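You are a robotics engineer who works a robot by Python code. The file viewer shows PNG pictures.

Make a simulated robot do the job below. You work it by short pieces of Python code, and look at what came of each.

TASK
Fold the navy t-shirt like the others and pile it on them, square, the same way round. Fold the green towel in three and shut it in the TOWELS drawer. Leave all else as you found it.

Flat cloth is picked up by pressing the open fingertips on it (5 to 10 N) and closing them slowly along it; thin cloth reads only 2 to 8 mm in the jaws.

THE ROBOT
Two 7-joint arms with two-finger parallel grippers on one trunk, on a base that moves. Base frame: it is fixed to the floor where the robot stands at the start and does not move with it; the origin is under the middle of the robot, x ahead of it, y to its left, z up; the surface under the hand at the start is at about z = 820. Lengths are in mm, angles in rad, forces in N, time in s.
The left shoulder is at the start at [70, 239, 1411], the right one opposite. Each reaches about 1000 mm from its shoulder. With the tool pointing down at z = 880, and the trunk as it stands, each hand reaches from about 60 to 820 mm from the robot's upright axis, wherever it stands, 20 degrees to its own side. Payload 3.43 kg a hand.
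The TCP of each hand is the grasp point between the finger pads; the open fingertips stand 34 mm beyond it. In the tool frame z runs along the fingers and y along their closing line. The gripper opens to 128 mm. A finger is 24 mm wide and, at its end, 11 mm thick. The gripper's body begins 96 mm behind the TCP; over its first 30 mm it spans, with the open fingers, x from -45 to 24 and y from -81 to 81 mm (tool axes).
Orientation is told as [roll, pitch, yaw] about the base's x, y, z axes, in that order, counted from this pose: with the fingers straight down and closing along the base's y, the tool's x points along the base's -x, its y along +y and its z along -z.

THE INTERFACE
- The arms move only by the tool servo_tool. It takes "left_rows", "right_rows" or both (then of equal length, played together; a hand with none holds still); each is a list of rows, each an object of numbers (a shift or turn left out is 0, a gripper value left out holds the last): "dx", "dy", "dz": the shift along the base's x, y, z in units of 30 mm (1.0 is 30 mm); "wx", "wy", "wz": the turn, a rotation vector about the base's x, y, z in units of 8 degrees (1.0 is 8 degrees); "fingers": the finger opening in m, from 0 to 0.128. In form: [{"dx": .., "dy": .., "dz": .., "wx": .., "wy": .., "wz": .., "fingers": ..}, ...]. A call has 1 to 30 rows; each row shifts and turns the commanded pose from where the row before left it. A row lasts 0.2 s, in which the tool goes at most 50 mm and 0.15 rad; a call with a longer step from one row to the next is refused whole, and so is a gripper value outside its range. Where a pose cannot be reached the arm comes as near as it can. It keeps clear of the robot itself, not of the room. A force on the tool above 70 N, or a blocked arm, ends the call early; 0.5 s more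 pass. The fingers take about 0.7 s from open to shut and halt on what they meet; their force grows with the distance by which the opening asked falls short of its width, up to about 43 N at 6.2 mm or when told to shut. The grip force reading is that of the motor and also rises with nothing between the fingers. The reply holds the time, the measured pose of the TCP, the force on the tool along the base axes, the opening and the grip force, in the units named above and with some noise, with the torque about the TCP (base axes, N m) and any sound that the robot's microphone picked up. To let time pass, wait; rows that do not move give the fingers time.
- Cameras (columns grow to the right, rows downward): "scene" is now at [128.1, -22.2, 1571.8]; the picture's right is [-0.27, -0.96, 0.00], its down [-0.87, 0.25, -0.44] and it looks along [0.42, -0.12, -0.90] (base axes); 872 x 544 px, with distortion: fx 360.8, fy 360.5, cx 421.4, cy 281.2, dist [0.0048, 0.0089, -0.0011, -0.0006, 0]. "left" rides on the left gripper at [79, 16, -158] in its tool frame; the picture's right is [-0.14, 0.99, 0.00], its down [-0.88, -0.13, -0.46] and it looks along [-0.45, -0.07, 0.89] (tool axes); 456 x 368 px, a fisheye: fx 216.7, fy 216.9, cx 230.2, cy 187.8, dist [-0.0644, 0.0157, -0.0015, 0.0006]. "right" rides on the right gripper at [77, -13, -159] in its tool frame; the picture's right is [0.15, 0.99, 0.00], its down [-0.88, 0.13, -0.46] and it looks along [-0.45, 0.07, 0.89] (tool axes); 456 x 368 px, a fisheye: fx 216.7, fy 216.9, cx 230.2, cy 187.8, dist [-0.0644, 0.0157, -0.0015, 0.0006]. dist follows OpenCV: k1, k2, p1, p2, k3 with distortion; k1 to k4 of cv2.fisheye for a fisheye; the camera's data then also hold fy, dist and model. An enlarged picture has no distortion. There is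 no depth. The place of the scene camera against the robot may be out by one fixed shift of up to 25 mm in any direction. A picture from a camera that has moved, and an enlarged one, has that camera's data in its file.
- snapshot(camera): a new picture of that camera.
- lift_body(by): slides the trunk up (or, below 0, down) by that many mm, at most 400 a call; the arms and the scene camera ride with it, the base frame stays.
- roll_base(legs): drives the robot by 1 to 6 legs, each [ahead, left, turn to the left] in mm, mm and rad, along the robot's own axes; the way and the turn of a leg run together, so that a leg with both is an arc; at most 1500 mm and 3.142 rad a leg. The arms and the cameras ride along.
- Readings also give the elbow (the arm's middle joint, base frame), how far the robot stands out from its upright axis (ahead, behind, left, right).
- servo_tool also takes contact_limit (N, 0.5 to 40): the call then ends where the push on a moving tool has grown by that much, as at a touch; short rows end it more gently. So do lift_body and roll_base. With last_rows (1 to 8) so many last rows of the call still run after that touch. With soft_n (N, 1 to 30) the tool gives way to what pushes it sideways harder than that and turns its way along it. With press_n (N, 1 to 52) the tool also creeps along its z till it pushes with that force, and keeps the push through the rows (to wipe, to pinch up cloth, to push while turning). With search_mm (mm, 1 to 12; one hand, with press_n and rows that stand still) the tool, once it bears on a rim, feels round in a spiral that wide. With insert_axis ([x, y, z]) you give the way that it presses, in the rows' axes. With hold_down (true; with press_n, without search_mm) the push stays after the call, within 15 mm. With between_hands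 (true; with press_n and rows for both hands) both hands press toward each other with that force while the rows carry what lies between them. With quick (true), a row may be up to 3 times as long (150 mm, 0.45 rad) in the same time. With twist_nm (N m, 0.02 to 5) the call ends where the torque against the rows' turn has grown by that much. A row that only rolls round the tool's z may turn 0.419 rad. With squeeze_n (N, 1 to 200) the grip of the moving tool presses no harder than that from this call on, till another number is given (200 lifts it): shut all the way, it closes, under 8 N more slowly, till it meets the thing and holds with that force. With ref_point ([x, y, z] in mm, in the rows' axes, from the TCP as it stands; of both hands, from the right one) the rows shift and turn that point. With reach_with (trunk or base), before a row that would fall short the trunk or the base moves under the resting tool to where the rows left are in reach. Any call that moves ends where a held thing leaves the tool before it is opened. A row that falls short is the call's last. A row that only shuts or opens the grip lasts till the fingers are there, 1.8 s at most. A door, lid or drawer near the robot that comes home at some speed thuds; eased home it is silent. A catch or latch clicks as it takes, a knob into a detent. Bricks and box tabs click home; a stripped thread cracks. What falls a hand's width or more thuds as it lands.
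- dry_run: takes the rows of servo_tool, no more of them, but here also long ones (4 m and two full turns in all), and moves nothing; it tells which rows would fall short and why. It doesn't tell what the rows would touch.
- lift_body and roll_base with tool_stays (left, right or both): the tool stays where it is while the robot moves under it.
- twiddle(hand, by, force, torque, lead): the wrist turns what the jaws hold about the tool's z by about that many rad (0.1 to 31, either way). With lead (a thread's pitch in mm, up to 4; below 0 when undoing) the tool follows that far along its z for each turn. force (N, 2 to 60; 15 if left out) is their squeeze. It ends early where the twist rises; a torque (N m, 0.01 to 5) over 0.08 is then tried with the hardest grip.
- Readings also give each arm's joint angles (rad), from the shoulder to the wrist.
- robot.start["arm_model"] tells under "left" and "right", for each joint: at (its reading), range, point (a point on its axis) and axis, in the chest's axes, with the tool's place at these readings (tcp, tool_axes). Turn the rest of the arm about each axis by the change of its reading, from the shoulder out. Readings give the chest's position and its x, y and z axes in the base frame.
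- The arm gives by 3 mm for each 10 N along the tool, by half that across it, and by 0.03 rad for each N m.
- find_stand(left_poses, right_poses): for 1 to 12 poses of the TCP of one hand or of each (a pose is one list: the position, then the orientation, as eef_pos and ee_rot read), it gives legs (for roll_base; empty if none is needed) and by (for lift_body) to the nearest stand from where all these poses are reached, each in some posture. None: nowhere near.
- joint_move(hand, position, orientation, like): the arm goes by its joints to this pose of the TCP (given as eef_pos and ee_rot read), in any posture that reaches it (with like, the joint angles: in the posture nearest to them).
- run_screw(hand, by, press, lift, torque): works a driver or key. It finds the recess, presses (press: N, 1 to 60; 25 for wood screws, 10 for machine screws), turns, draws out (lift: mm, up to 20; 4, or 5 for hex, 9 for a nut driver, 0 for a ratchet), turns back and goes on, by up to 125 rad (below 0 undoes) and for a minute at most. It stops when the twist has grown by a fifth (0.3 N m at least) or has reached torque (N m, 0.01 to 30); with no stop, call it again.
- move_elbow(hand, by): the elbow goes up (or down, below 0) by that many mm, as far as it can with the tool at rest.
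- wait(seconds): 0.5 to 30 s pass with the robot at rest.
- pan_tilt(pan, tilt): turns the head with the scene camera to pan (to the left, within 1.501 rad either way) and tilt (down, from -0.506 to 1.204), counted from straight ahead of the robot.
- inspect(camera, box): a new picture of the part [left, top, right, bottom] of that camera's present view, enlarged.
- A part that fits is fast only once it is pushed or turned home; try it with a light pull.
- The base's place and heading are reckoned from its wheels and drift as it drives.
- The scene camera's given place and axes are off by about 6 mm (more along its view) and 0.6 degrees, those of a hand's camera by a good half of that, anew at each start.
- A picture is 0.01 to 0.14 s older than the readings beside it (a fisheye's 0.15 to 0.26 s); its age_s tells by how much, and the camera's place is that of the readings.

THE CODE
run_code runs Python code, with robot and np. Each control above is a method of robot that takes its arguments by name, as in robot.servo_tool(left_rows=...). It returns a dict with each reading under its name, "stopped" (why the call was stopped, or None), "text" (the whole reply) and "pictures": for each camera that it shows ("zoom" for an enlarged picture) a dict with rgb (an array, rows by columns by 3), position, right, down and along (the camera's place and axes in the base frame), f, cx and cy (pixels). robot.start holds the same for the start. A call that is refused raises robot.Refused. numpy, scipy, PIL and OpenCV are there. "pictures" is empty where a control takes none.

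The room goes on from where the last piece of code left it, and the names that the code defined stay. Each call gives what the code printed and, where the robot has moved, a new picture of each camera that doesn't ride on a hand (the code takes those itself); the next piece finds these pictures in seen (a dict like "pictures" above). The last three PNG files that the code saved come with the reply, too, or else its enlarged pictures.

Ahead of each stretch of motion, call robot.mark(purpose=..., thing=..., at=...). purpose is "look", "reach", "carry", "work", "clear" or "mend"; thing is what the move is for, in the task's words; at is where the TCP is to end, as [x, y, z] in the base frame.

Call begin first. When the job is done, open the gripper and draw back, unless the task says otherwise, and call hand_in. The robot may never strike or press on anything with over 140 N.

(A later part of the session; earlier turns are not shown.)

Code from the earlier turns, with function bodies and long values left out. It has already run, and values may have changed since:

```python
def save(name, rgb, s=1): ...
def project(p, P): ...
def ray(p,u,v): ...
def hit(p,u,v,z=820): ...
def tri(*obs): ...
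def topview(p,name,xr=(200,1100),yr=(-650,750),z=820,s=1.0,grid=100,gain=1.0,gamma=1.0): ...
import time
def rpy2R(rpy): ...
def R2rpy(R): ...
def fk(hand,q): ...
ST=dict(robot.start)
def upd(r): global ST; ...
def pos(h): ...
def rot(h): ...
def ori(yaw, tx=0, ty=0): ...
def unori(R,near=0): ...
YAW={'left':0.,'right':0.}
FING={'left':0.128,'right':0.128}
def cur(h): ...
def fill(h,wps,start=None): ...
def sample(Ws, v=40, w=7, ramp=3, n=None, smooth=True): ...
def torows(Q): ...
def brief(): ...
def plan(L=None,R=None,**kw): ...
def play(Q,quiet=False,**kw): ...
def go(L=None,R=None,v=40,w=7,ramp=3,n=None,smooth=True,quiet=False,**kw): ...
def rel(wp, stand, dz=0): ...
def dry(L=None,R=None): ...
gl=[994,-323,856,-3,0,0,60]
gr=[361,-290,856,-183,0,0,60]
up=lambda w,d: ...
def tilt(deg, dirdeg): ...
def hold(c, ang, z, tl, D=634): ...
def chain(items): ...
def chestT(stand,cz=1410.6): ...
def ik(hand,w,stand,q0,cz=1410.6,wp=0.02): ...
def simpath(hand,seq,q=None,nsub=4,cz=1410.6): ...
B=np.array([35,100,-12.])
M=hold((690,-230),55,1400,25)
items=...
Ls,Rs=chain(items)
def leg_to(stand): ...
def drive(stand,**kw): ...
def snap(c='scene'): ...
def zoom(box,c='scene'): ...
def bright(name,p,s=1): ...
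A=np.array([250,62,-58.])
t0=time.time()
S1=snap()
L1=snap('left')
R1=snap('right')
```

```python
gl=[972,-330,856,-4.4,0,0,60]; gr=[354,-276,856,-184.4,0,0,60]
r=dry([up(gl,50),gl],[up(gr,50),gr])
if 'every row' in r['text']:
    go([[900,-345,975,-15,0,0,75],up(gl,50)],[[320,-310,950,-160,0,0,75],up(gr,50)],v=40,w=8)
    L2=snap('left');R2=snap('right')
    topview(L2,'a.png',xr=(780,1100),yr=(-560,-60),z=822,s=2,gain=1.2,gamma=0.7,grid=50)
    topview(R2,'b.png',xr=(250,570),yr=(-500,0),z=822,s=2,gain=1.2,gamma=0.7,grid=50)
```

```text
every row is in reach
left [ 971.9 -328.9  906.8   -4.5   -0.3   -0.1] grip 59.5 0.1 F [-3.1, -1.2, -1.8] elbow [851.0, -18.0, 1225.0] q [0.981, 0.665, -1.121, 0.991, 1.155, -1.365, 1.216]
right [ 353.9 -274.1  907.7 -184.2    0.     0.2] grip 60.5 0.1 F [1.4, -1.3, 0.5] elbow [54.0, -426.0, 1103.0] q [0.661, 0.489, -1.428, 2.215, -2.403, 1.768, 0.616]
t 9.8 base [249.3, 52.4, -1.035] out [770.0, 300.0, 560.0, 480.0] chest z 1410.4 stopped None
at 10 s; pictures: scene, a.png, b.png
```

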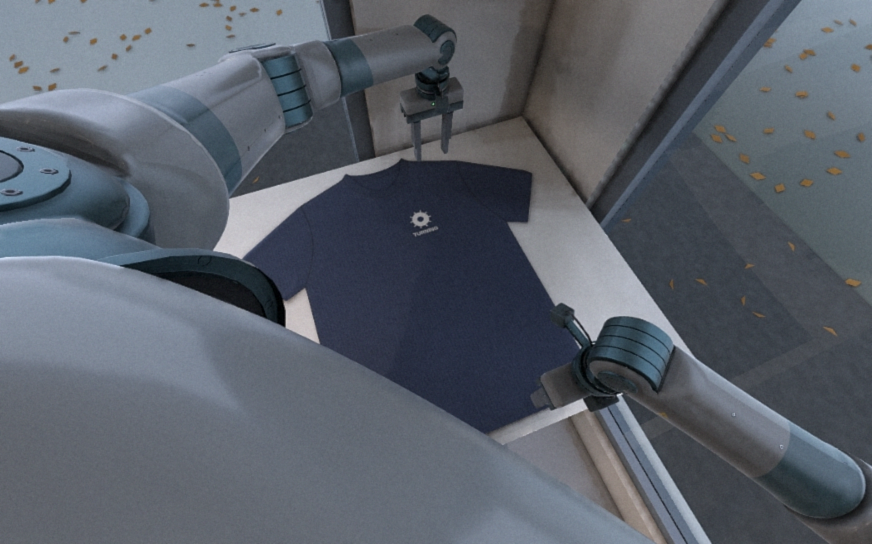

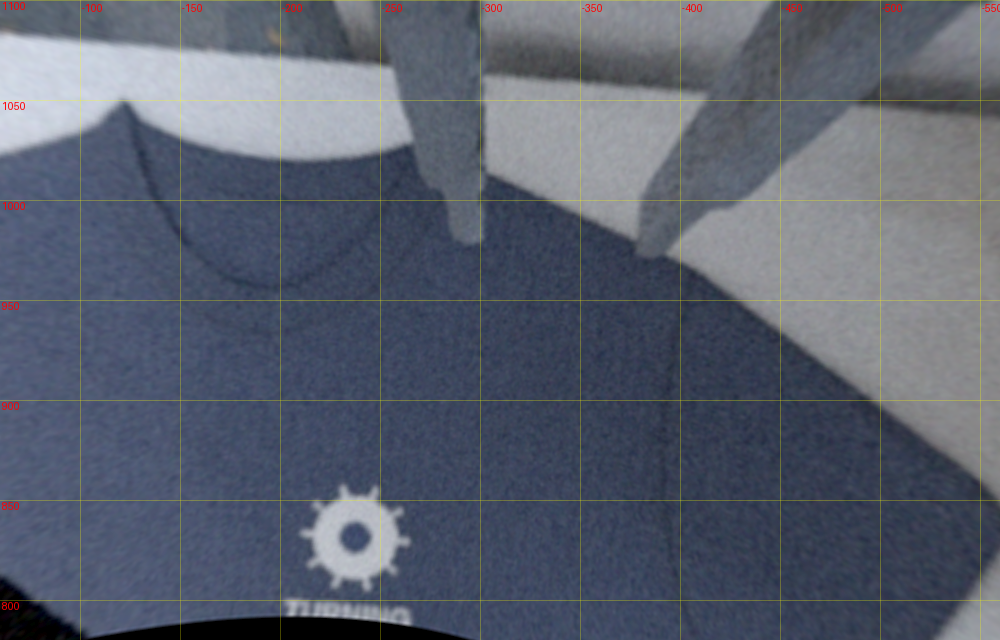

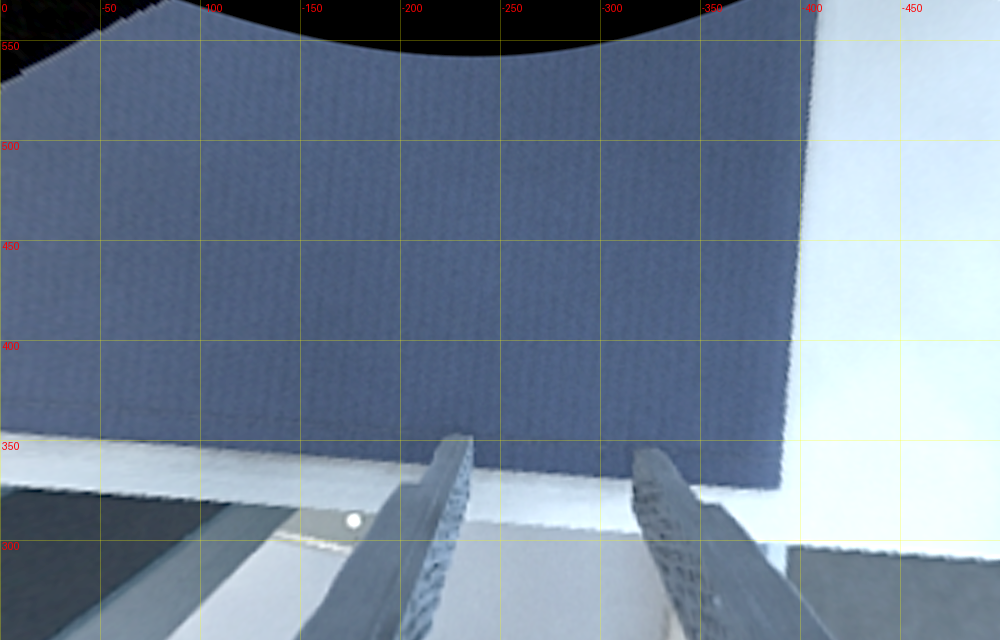

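```python
def still(h,f): return dict(dx=0,dy=0,dz=0,fingers=float(f))
def press(hands,N=7,n=4,**kw):
    r=upd(robot.servo_tool(**{h+'_rows':[still(h,FING[h])]*n for h in hands},press_n=N,**kw)); 
    print([l for l in r['text'].split('\n') if l.split(':')[0] not in r]); brief(); return r
def pinch(hands,N=7,n=12,pre=3,**kw):
    rows={h+'_rows':[still(h,FING[h])]*pre+[still(h,FING[h]*(1-(k+1)/n)) for k in range(n)]+[still(h,0)]*2 for h in hands}
    r=upd(robot.servo_tool(**rows,press_n=N,**kw))
    for h in hands: FING[h]=0.
    print([l for l in r['text'].split('\n') if l.split(':')[0] not in r]); brief(); return r
go([[970,-335,863,-4.4,0,0,60]],[[358,-279,863,-184.4,0,0,60]],v=15,ramp=2)
t0=time.time()
pinch(['left','right'],N=7,pre=5)
print(time.time()-t0)
bright('a.png',zoom([150,110,310,270],'left'),1.5); bright('b.png',zoom([150,110,310,270],'right'),1.5)
```

```text
left [ 970.  -334.6  863.1   -4.5    0.3   -0.1] grip 59.5 0.1 F [-3.8, -1.6, -2.0] elbow [831.0, -41.0, 1207.0] q [0.956, 0.586, -1.121, 0.836, 1.134, -1.295, 1.15]
right [ 358.1 -279.   862.6 -184.7   -0.1   -0.1] grip 60.5 0.0 F [0.9, -1.4, 0.6] elbow [47.0, -415.0, 1094.0] q [0.623, 0.49, -1.457, 2.107, -2.471, 1.663, 0.565]
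t 11.6 base [249.3, 52.4, -1.035] out [770.0, 300.0, 530.0, 480.0] chest z 1410.4 stopped None
[]
left [ 970.7 -335.7  856.3   -4.4    0.1   -0. ] grip 7.0 18.5 F [-4.8, -1.1, 8.1] elbow [826.0, -48.0, 1204.0] q [0.953, 0.564, -1.11, 0.785, 1.133, -1.281, 1.121]
right [ 357.4 -278.9  856.5 -184.4   -0.    -0.4] grip 6.1 15.3 F [2.1, -1.7, 6.5] elbow [45.0, -413.0, 1092.9] q [0.616, 0.494, -1.461, 2.091, -2.48, 1.644, 0.552]
t 22.7 base [249.3, 52.4, -1.035] out [780.0, 300.0, 520.0, 480.0] chest z 1410.5 stopped None
119.58126950263977
at 23 s; pictures: scene, a.png, b.png
```

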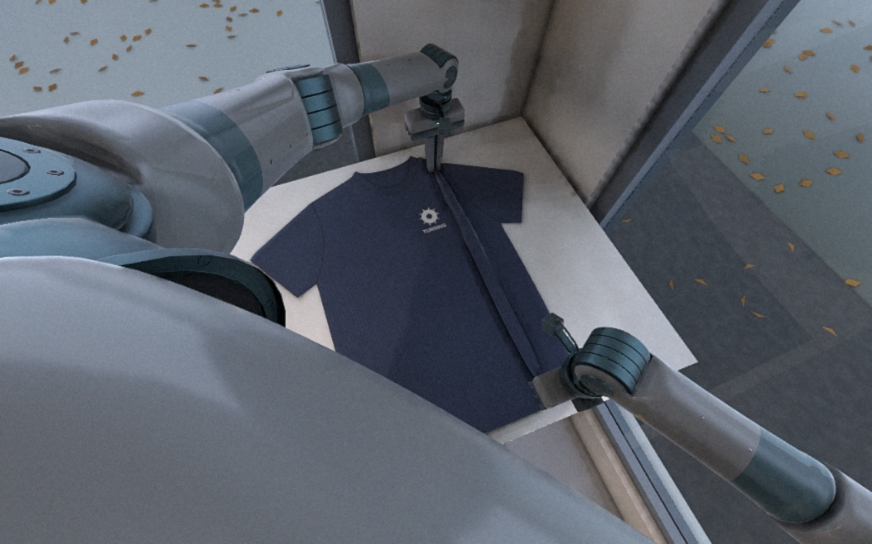

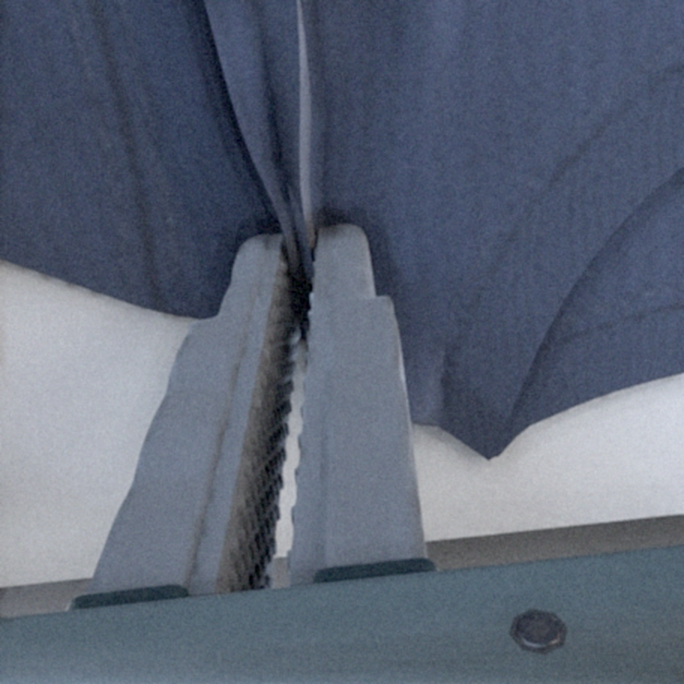

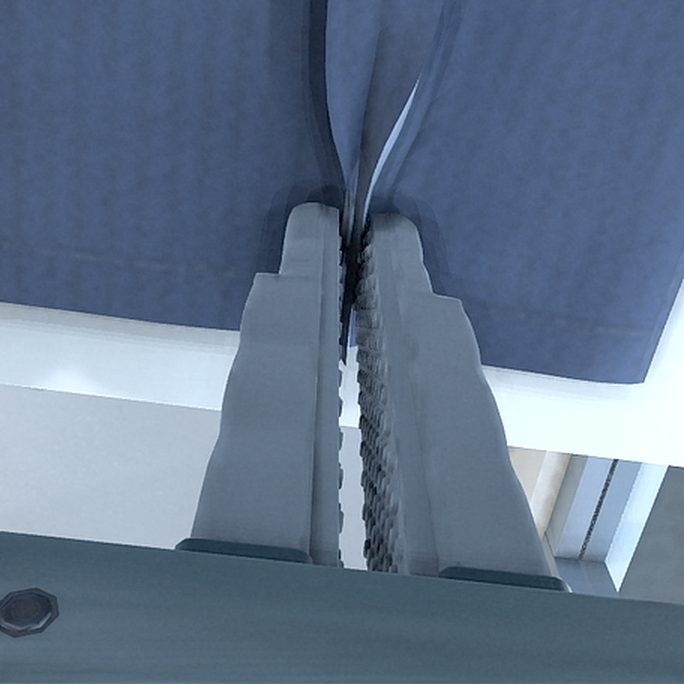

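```python
D1=float(np.linalg.norm(pos('left')-pos('right'))); print(D1)
robot.mark(purpose='work',thing='navy t-shirt',at=[870,20,1400])
h1=hold((665,-305),-5,890,0,D1+2); h2=hold((680,-292),4,1010,0,D1+4)
go([h1[0],h2[0]],[h1[1],h2[1]],v=25,w=4)
La=snap('left');Ra=snap('right');bright('a.png',La,2);bright('b.png',Ra,2)
```

```text
615.9246463651216
left [ 988.6 -269.9 1004.4    3.9    0.1    0.2] grip 7.0 17.7 F [-4.8, -1.8, -2.6] elbow [886.0, 56.0, 1262.0] q [0.993, 0.871, -1.025, 1.299, 1.204, -1.552, 1.431]
right [ 371.5 -314.2 1007.3 -176.5    0.1    0.3] grip 6.1 14.4 F [2.1, -1.0, -0.2] elbow [93.0, -502.0, 1202.0] q [1.004, 0.504, -1.484, 2.295, -2.073, 1.747, 0.63]
t 25.1 base [249.3, 52.4, -1.035] out [730.0, 300.0, 630.0, 480.0] chest z 1409.6 stopped None
at 25 s; pictures: scene, a.png, b.png
```

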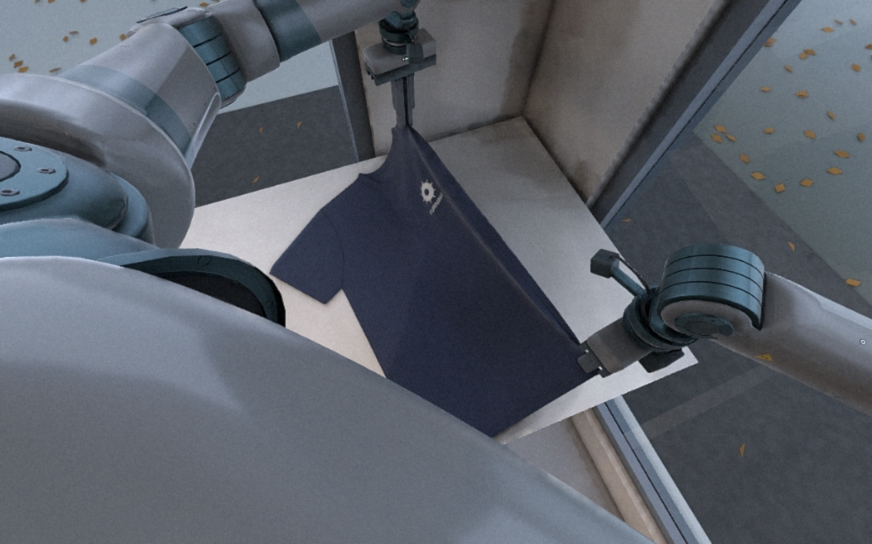

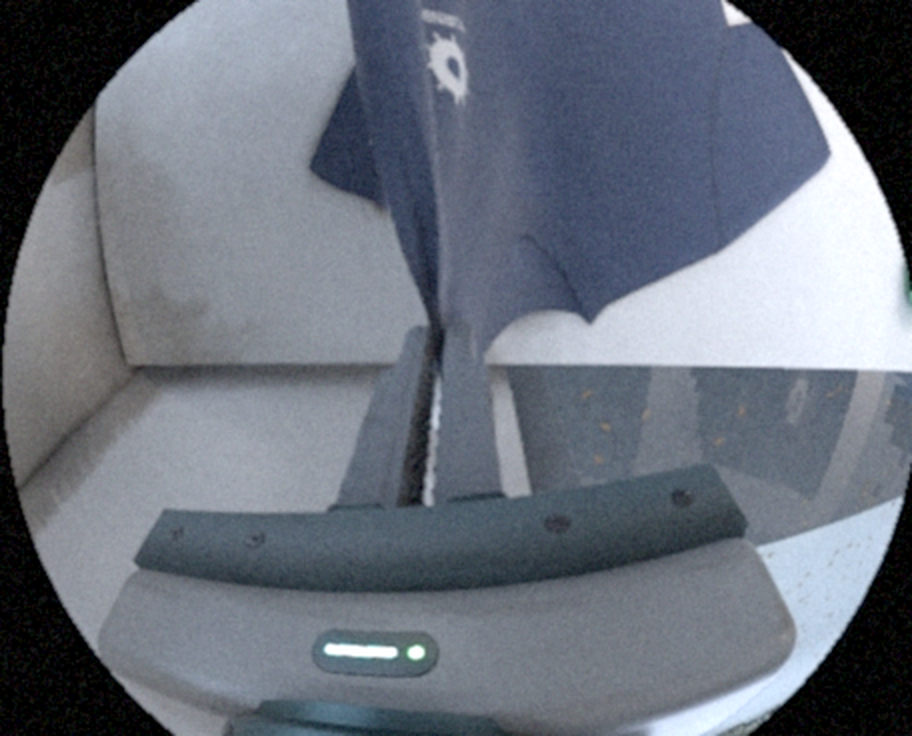

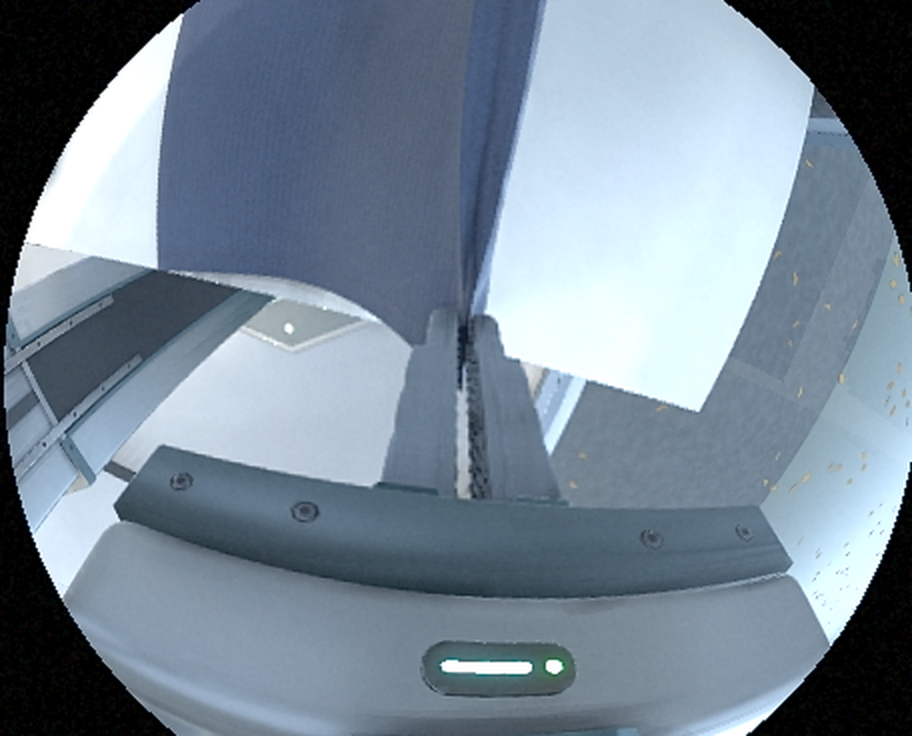

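```python
DH=D1+5
h3=hold((700,-265),26,1200,10,DH); h3b=hold((698,-245),41,1310,18,DH); M=hold((690,-220),55,1410,25,DH)
Q=plan([h3[0],h3b[0],M[0]],[h3[1],h3b[1],M[1]],v=32,w=5,ramp=4)
dd=np.linalg.norm(Q['left'][:,:3]-Q['right'][:,:3],axis=1); print(len(dd),dd.min(),dd.max())
def keepdist(Q,D):
    l=Q['left'];r_=Q['right']; c=(l[:,:3]+r_[:,:3])/2; u=l[:,:3]-r_[:,:3]; d=np.linalg.norm(u,axis=1); u/=d[:,None]
    Dk=np.minimum(1,np.arange(len(d))/4.)*(D-d[0])+d[0]
    l[:,:3]=c+u*Dk[:,None]/2; r_[:,:3]=c-u*Dk[:,None]/2; return Q
Q=keepdist(Q,DH)
r=robot.dry_run(left_rows=torows(Q['left']),right_rows=torows(Q['right'])); print(r['text'])
if 'every row' in r['text']:
    play(Q)
    La=snap('left');Ra=snap('right');bright('a.png',La,2);bright('b.png',Ra,2)
```

```text
22 613.6412410620158 623.2024625162942
every row is in reach
left [ 868.    35.5 1410.4   55.3  -14.1  -20.4] grip 6.2 14.4 F [-7.0, -4.6, -3.9] elbow [811.0, 395.0, 1475.0] q [1.161, 1.819, -0.45, 2.349, 1.785, -1.775, 2.594]
right [ 511.2 -473.8 1409.7 -124.9  -14.2  -20.5] grip 5.0 42.7 F [1.0, -0.1, -0.1] elbow [133.0, -540.0, 1511.0] q [1.801, 0.464, -1.257, 1.911, -1.614, 1.669, -0.541]
t 31.3 base [249.3, 52.4, -1.035] out [620.0, 300.0, 740.0, 480.0] chest z 1410.8 stopped None
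at 32 s; pictures: scene, a.png, b.png
```

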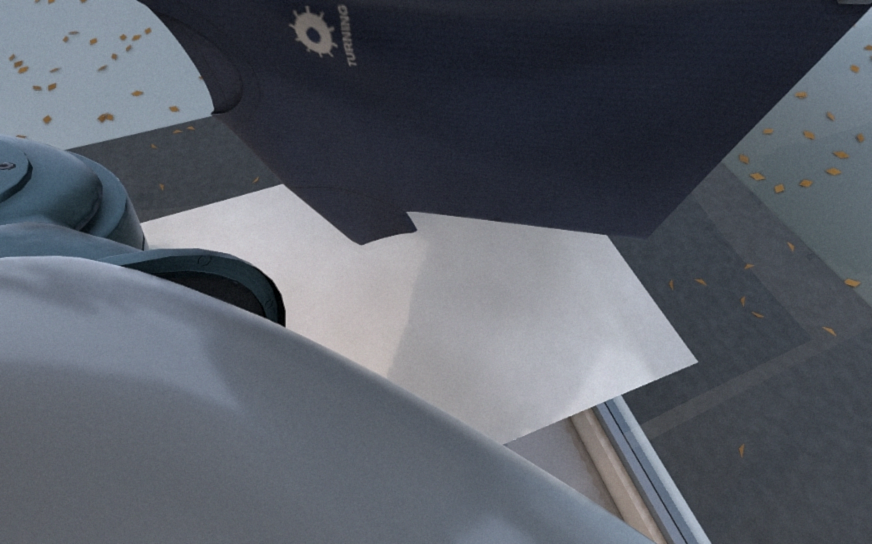

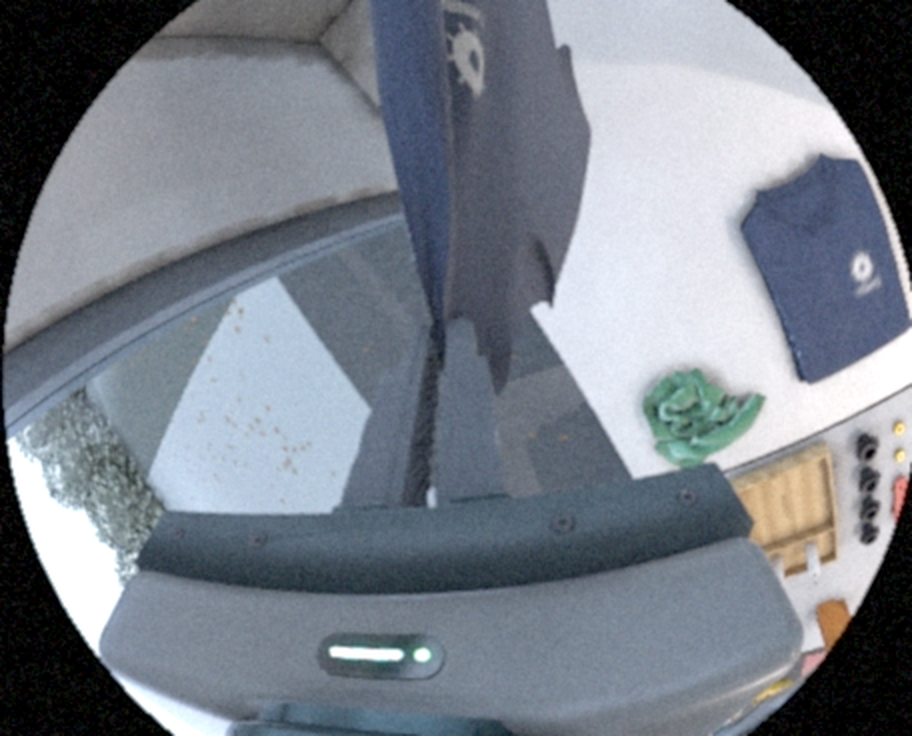

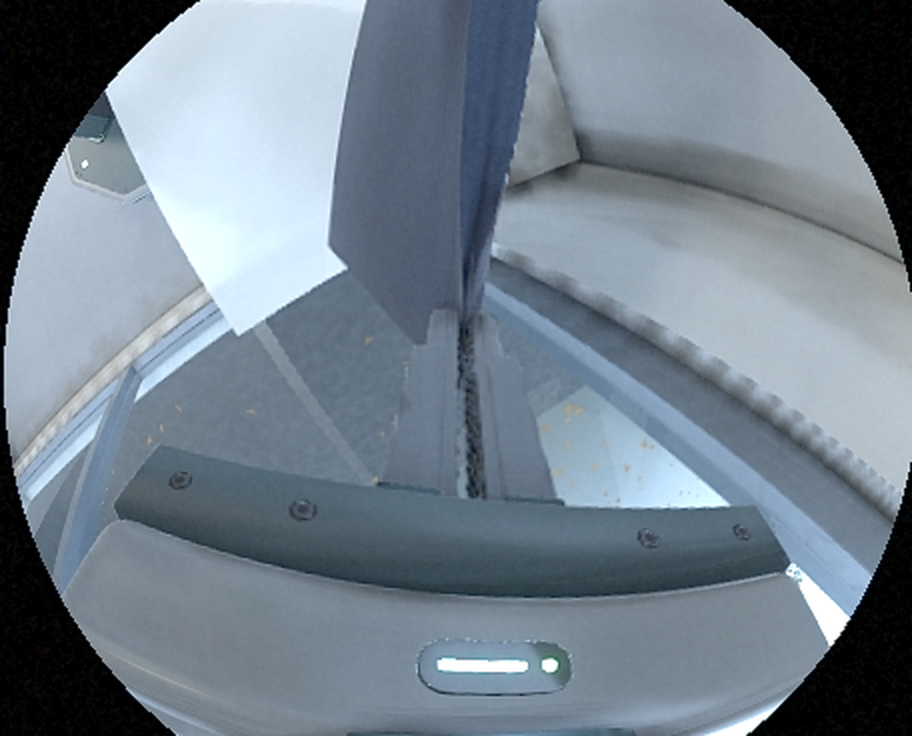

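```python
Sa=snap(); print(tri((Sa,361,245),(La,295,66)), tri((Sa,648,238),(Ra,165,122)))
B=np.array([35,120,-12.])
drive(B,tool_stays='both')
upd(robot.pan_tilt(pan=-0.3,tilt=0.95))
La=snap('left');Ra=snap('right');bright('a.png',La,2);bright('b.png',Ra,2)
```

```text
(array([800.8, -76.9, 859.3]), [0.3, 0.3]) (array([ 490.9, -491.6, 1065.9]), [9.2, 9.2])
leg [-219.72410055296334, -71.99910020967928, 0.8255604897606803]
left [ 868.2   36.7 1410.2   55.8  -14.1  -20.6] grip 6.2 14.4 F [-6.5, -4.5, -4.0] elbow [840.0, 362.0, 1426.0] q [1.093, 1.525, -0.295, 2.292, 1.688, -1.984, 2.639]
right [ 512.5 -473.5 1409.6 -124.7  -14.2  -20.5] grip 5.0 42.8 F [1.6, 0.2, 0.0] elbow [135.0, -540.0, 1507.0] q [1.796, 0.527, -1.258, 1.906, -1.625, 1.682, -0.546]
t 33.9 base [228.8, 66.4, -0.959] out [640.0, 300.0, 740.0, 500.0] chest z 1410.8 stopped None
at 36 s; pictures: scene, a.png, b.png
```

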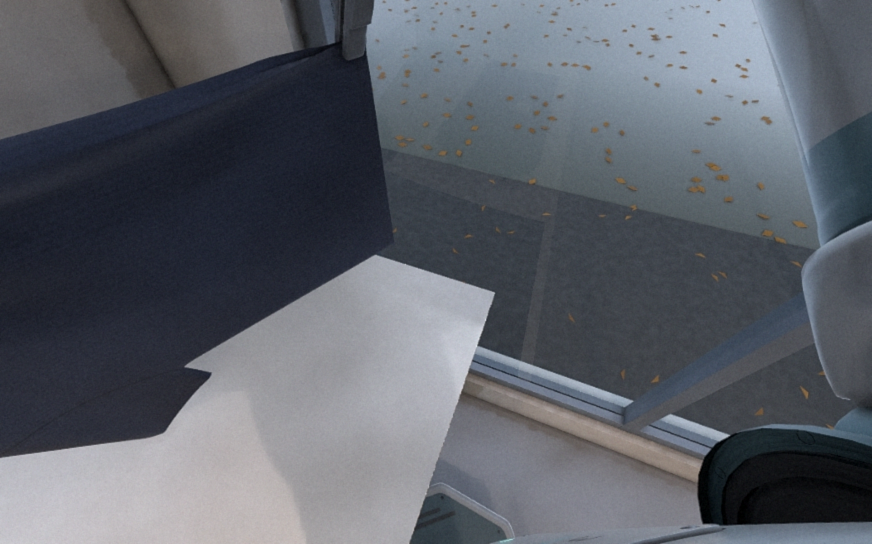

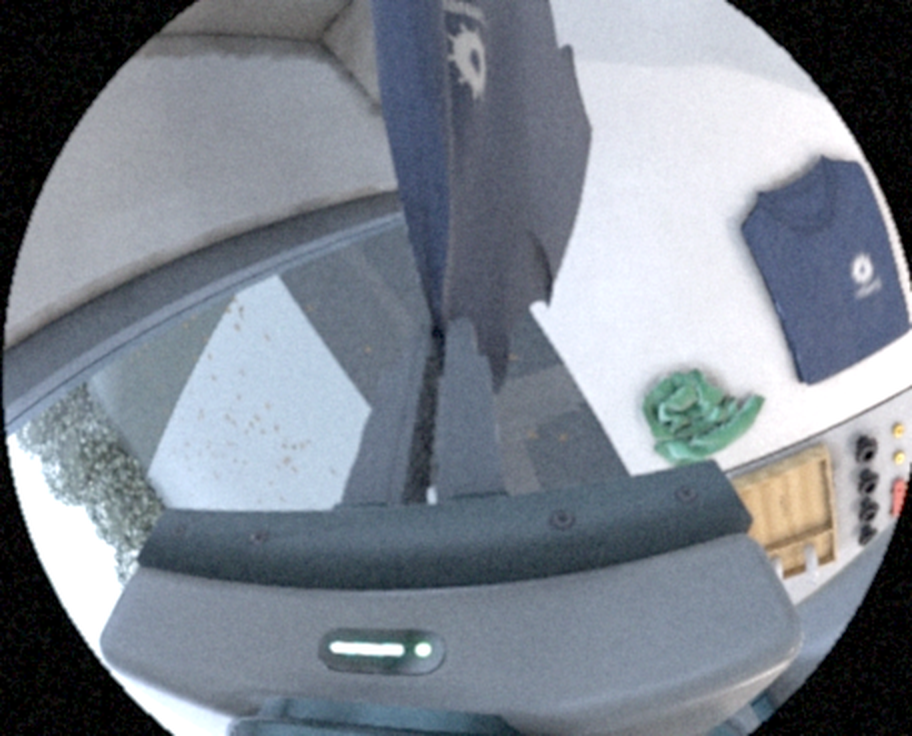

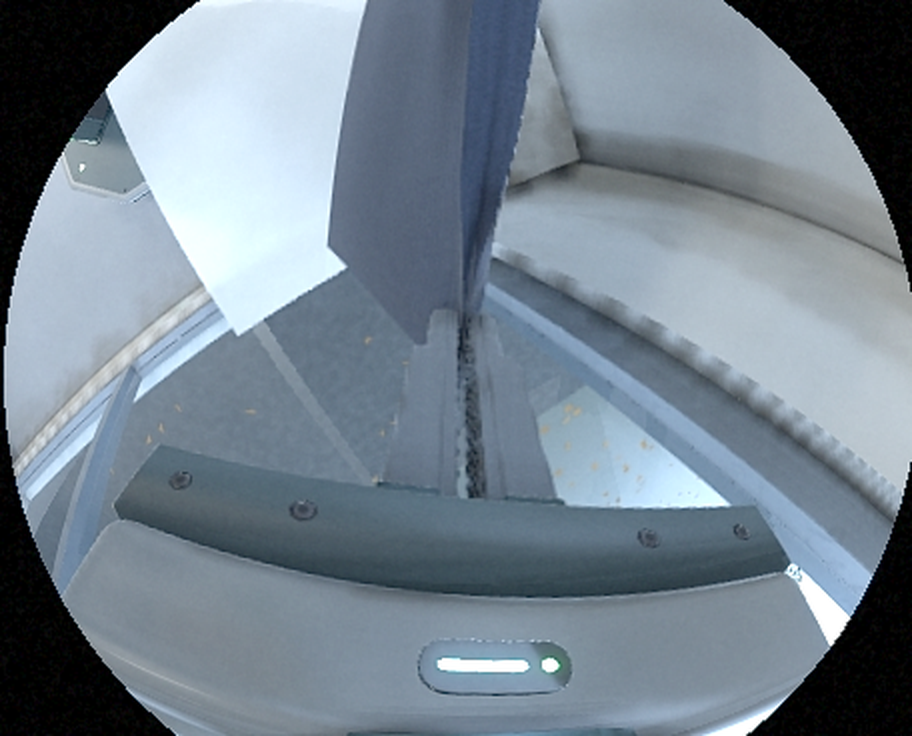

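```python
print({k:v for k,v in ST.items() if k not in robot.start})
B=np.array([35,120,-12.]); b=ST['robot x, y, heading']; Anow=np.array([b[0],b[1],np.degrees(b[2])])
def emul(l,r_,S0_,S1_,n=8):
    return chain([((l,r_),S0_+(S1_-S0_)*k/n) for k in range(1,n+1)])
l=list(cur('left'));r_=list(cur('right'))
dry(*emul(l,r_,Anow,B))
M2=hold((735,-225),55,1410,42,DH)
print(np.array(M2))
for i,h in enumerate(('left','right')): simpath(h,[(M2[i],Anow),(M2[i],(Anow+B)/2),(M2[i],B)])
Ls,Rs=emul(M2[0],M2[1],Anow,B); dry([M2[0]]+Ls,[M2[1]]+Rs)
```

```text
{"left joints allow a turn about the tool's z of": [5.585, -0.349], "right joints allow a turn about the tool's z of": [3.491, -2.443], 'left_mean force': [-4.18, -1.03, 6.55], 'right_mean force': [1.71, -1.68, 6.46], 'cut short': 'leg 1'}
every row is in reach
[[ 913.1   29.3 1410.    55.   -24.1  -34.4    0. ]
 [ 556.9 -479.3 1410.  -125.   -24.1  -34.4    0. ]]
l [ 913.   29. 1410.   55.  -24.  -34.] err 0 d 366 q [ 0.8   1.95 -0.41  2.35  1.46 -1.25  2.57] elb [ 745.  452. 1533.]
l [ 913.   29. 1410.   55.  -24.  -34.] err 0 d 515 q [-0.64  2.22  0.74  1.86  1.51 -0.88  2.45] elb [ 653.  430. 1619.]
l [ 913.   29. 1410.   55.  -24.  -34.] err 93 d 602 q [-1.1   2.52  1.21  1.53  1.56 -0.71  2.15] elb [ 519.  495. 1566.]
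r [ 557. -479. 1410. -125.  -24.  -34.] err 0 d 477 q [ 2.    0.54 -1.62  1.99 -1.84  1.26 -0.37] elb [ 116. -520. 1571.]
r [ 557. -479. 1410. -125.  -24.  -34.] err 0 d 480 q [ 2.03  0.83 -1.69  1.98 -1.88  1.37 -0.35] elb [ 129. -542. 1547.]
r [ 557. -479. 1410. -125.  -24.  -34.] err 0 d 492 q [ 2.05  1.18 -1.7   1.94 -1.95  1.5  -0.45] elb [ 137. -538. 1498.]
every row is in reach
at 36 s; pictures: scene
```

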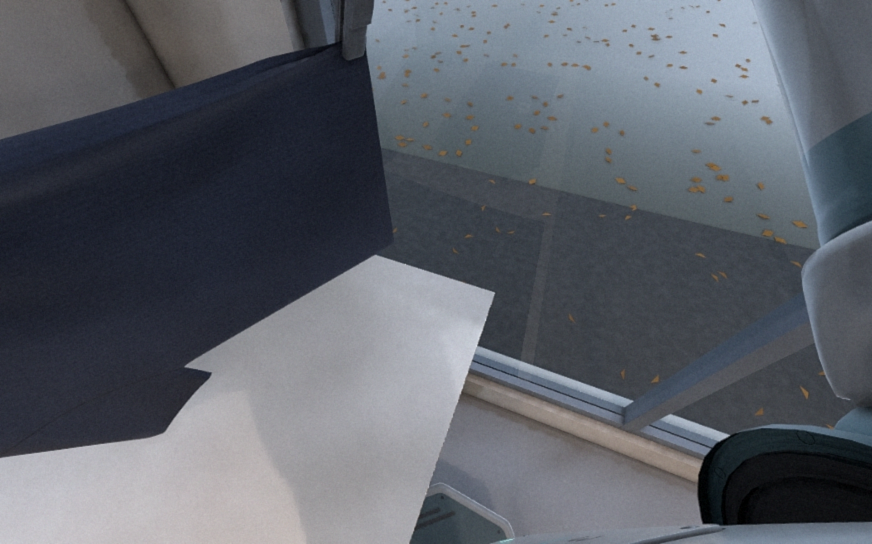

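```python
M2=hold((775,-232),56,1410,48,DH)
Ls,Rs=emul(M2[0],M2[1],Anow,B); r=dry([M2[0]]+Ls,[M2[1]]+Rs)
if 'every row' in r['text']:
    play(keepdist(plan([M2[0]],[M2[1]],v=25,w=4),DH))
    rr=drive(B,tool_stays='both'); print(rr.get('cut short'))
```

```text
every row is in reach
left [ 948.4   25.5 1409.9   56.   -26.9  -39.5] grip 5.0 43.3 F [-5.9, -5.5, -3.6] elbow [764.0, 451.0, 1482.0] q [1.082, 1.854, -0.641, 2.339, 1.311, -1.3, 2.548]
right [ 601.5 -489.1 1409.3 -124.1  -26.8  -39.6] grip 4.8 43.5 F [0.2, 0.3, 0.0] elbow [164.0, -541.0, 1477.0] q [1.714, 0.466, -1.302, 1.96, -2.08, 1.463, -0.452]
t 38.2 base [228.8, 66.4, -0.959] out [710.0, 300.0, 740.0, 480.0] chest z 1410.8 stopped None
leg [-195.77078565566933, -63.659943522074, 0.7495604897606805]
left [ 942.2   43.9 1409.5   57.3  -26.   -40.3] grip 5.0 43.6 F [-1.1, -5.1, -3.9] elbow [573.0, 340.0, 1401.0] q [1.494, 0.232, -0.822, 1.059, 0.881, -1.328, 1.805]
right [ 606.4 -477.6 1408.7 -122.7  -26.1  -40.2] grip 4.8 42.6 F [1.9, 1.0, 0.5] elbow [179.0, -534.0, 1446.0] q [1.7, 1.148, -1.286, 1.915, -2.143, 1.548, -0.518]
t 44.9 base [26.4, 122.1, -0.189] out [950.0, 300.0, 400.0, 700.0] chest z 1410.7 stopped None
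None
at 45 s; pictures: scene
```

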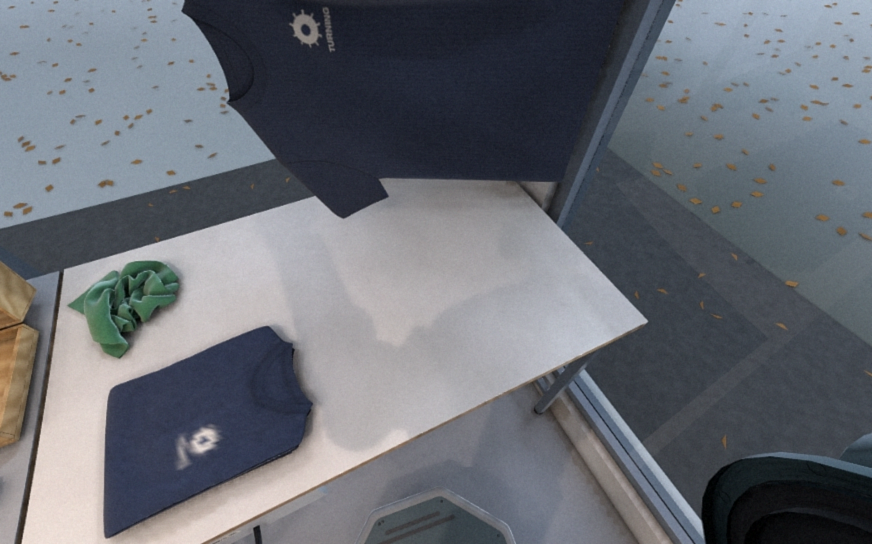

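```python
S3=snap();La=snap('left');Ra=snap('right')
topview(S3,'top.png',gain=1.1,gamma=0.9,xr=(200,1150),yr=(-750,700),grid=50)
topview(La,'a.png',gain=1.1,gamma=0.9,xr=(200,1150),yr=(-750,700),grid=50)
bright('b.png',La,2)
```

```text
at 46 s; pictures: top.png, a.png, b.png
```

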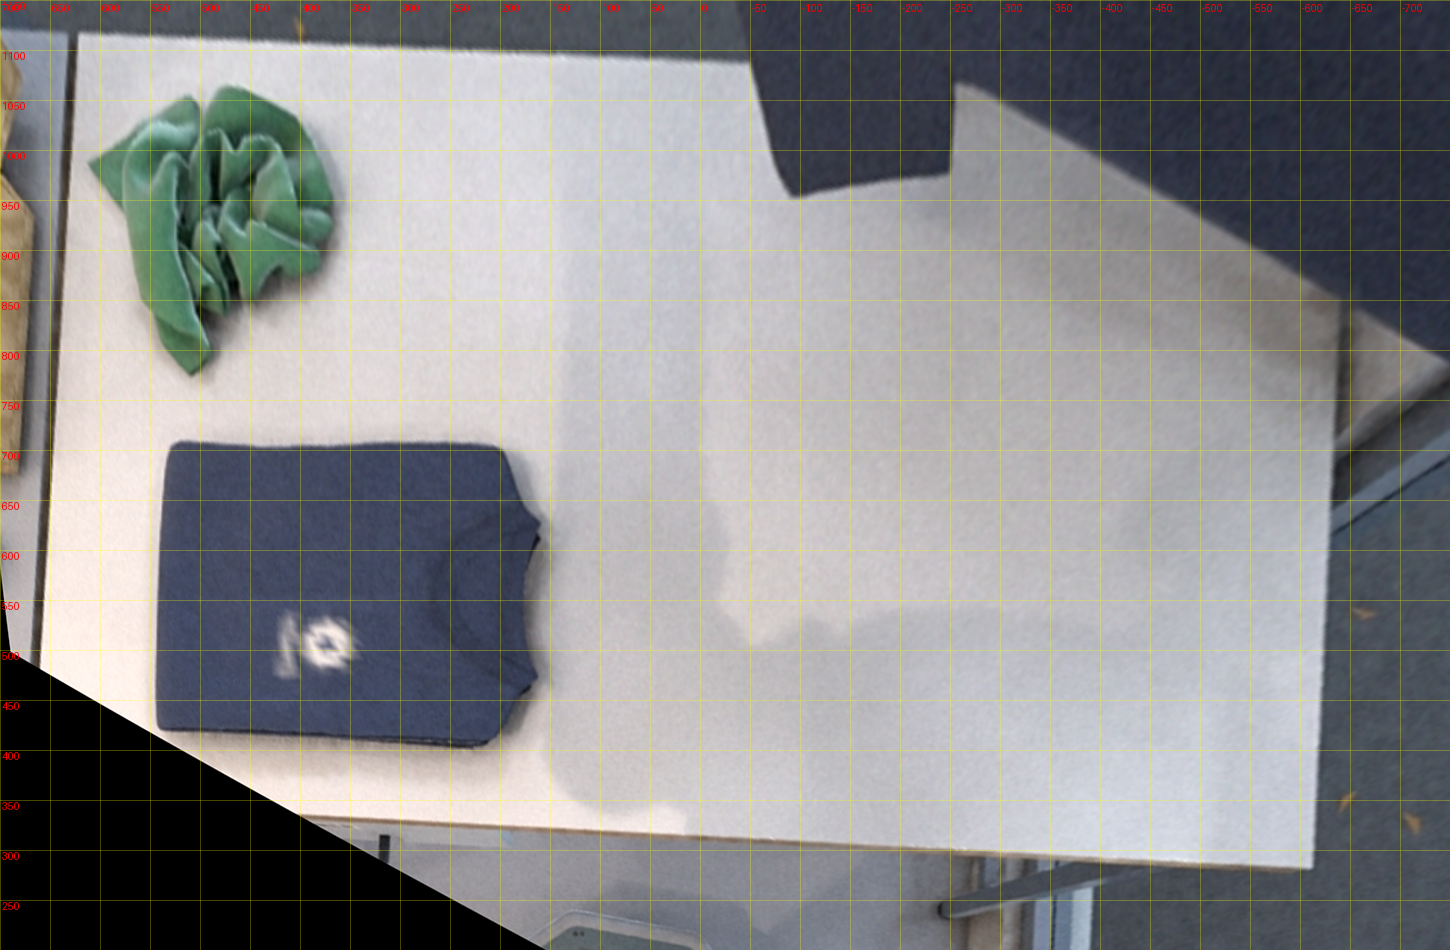

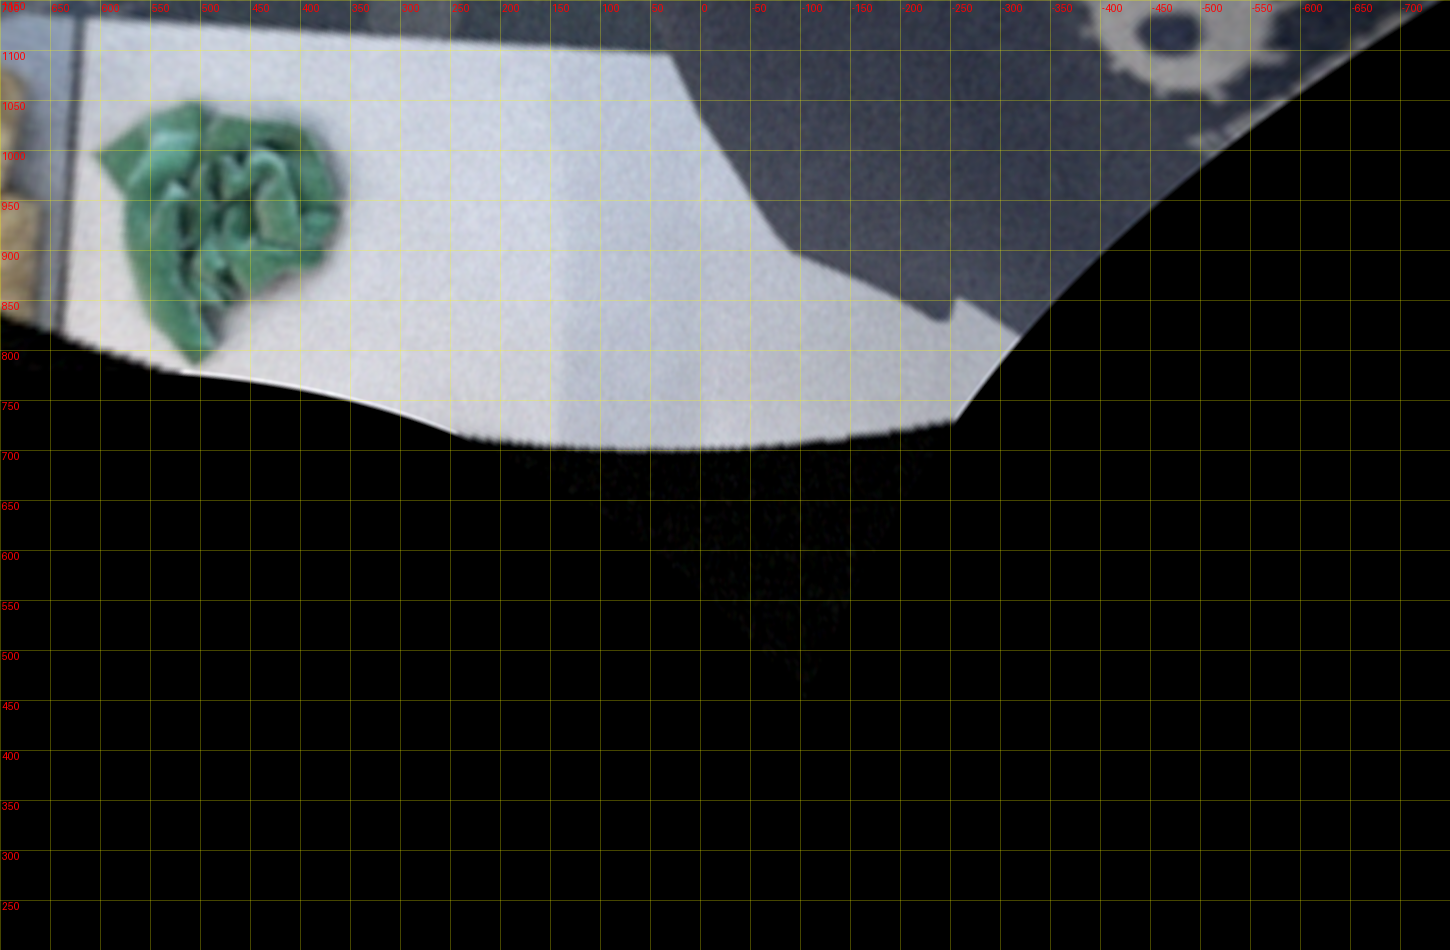

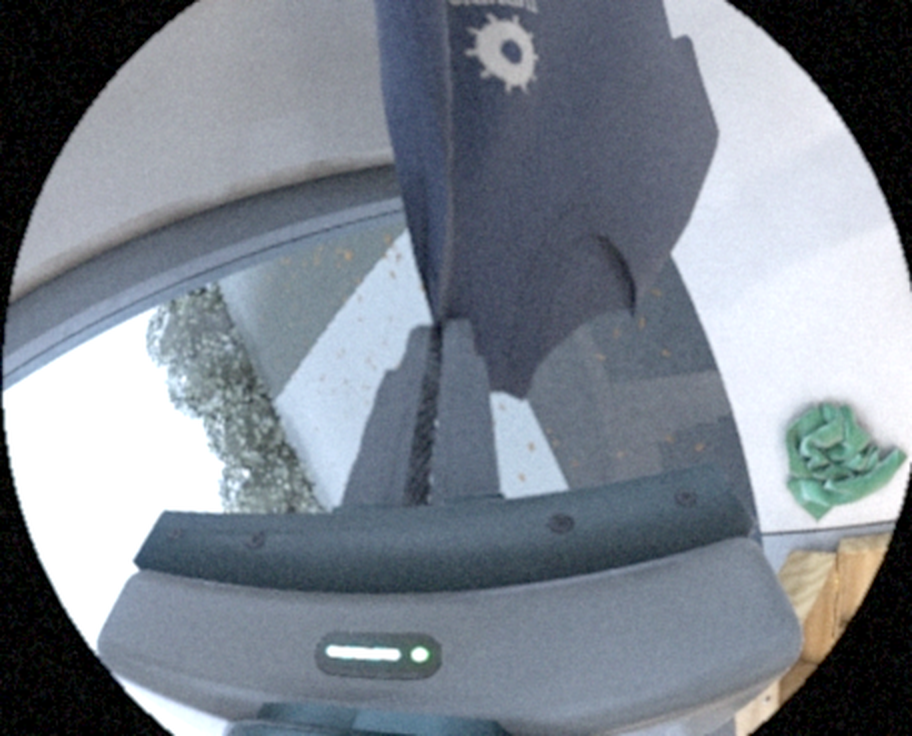

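```python
print(tri((S3,345,218),(La,359,66)))
Wp=[hold((888,-226),72,1398,58,DH),hold((860,-228),76,1350,56,DH),hold((755,-233),85,1238,50,DH),hold((565,-235),87,1042,44,DH),hold((385,-235),87,862,38,DH)]
r=dry([w[0] for w in Wp],[w[1] for w in Wp])
for i,h in enumerate(('left','right')):
    b=ST['robot x, y, heading']; simpath(h,[(w[i],np.array([b[0],b[1],np.degrees(b[2])])) for w in Wp])
```

```text
(array([889.6, -80.5, 879.4]), [2.0, 2.0])
every row is in reach
l [ 984.   69. 1398.   72.  -18.  -55.] err 0 d 702 q [ 1.45  0.23 -0.9   1.02  0.62 -1.14  2.07] elb [ 564.  337. 1384.]
l [ 935.   73. 1350.   76.  -14.  -54.] err 0 d 654 q [ 1.27  0.22 -0.74  1.28  0.4  -1.35  2.15] elb [ 553.  339. 1310.]
l [ 782.   76. 1238.   85.   -4.  -50.] err 0 d 532 q [ 0.9   0.14 -0.64  1.8   0.07 -1.79  2.28] elb [ 489.  321. 1168.]
l [ 581.   75. 1042.   87.   -2.  -44.] err 0 d 434 q [ 0.2  -0.08 -0.58  2.13 -0.45 -1.72  2.09] elb [235. 273. 999.]
l [401.  75. 862.  87.  -2. -38.] err 0 d 465 q [-0.28 -0.02 -0.72  2.03 -0.67 -1.35  2.34] elb [ 37. 334. 993.]
r [ 792. -521. 1398. -108.  -18.  -55.] err 0 d 659 q [ 1.73  0.9  -1.53  1.26 -2.07  0.88 -0.92] elb [ 271. -487. 1459.]
r [ 785. -529. 1350. -104.  -14.  -54.] err 0 d 660 q [ 1.65  0.93 -1.52  1.26 -2.    0.81 -1.03] elb [ 260. -495. 1438.]
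r [ 728. -542. 1238.  -95.   -4.  -50.] err 0 d 644 q [ 1.45  1.06 -1.44  1.33 -1.82  0.72 -1.32] elb [ 210. -520. 1388.]
r [ 549. -545. 1042.  -93.   -2.  -44.] err 0 d 570 q [ 0.95  1.35 -1.37  1.65 -2.06  0.45 -1.15] elb [  74. -547. 1344.]
r [ 369. -545.  862.  -93.   -2.  -38.] err 0 d 579 q [-0.24  1.26 -0.46  1.62 -2.23  0.26 -1.27] elb [ -36. -519. 1264.]
at 46 s; pictures: scene
```

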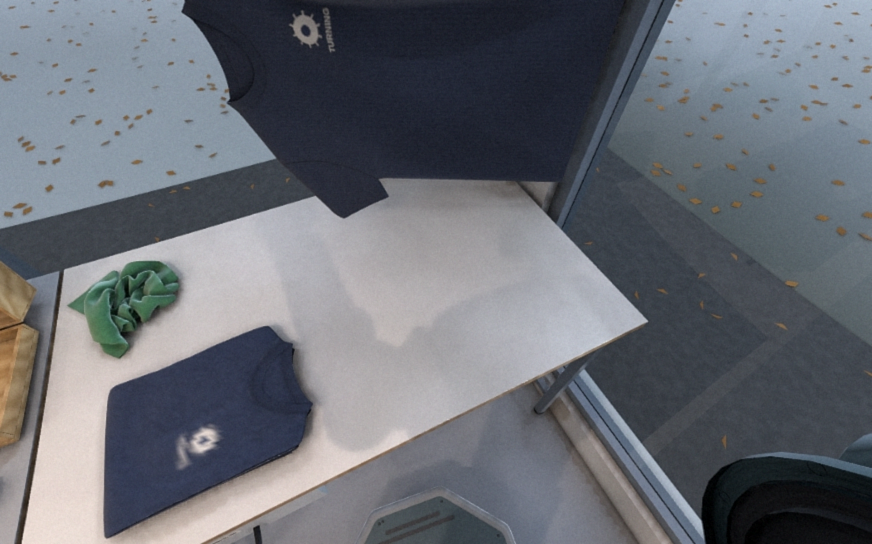

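```python
Wp=[hold((890,-226),72,1378,58,DH),hold((862,-228),76,1338,56,DH),hold((755,-233),85,1228,50,DH),hold((565,-235),87,1036,44,DH),hold((385,-235),87,863,38,DH)]
Q=keepdist(plan([w[0] for w in Wp],[w[1] for w in Wp],v=36,w=5,ramp=3),DH); print(len(Q['left']))
robot.mark(purpose='work',thing='navy t-shirt',at=[401,75,863])
play(Q)
S4=snap(); topview(S4,'top.png',gain=1.2,gamma=0.7,xr=(250,1150),yr=(-700,300),grid=50,s=1.2)
La=snap('left');Ra=snap('right');bright('a.png',La,2);bright('b.png',Ra,2)
```

```text
32
left [400.6  78.8 863.9  87.1  -1.9 -37.9] grip 4.3 43.3 F [-0.6, -6.9, -3.7] elbow [138.0, 399.0, 985.0] q [-0.077, 0.185, -1.005, 2.059, -0.565, -1.562, 2.648]
right [ 368.5 -541.4  864.3  -93.3   -2.   -38. ] grip 4.6 43.3 F [1.3, 0.2, 0.9] elbow [-2.0, -537.0, 1305.0] q [0.035, 1.379, -0.901, 1.66, -2.88, 0.168, -0.482]
t 55.1 base [26.5, 122.1, -0.189] out [490.0, 300.0, 370.0, 730.0] chest z 1410.8 stopped None
at 55 s; pictures: scene, top.png, a.png, b.png
```

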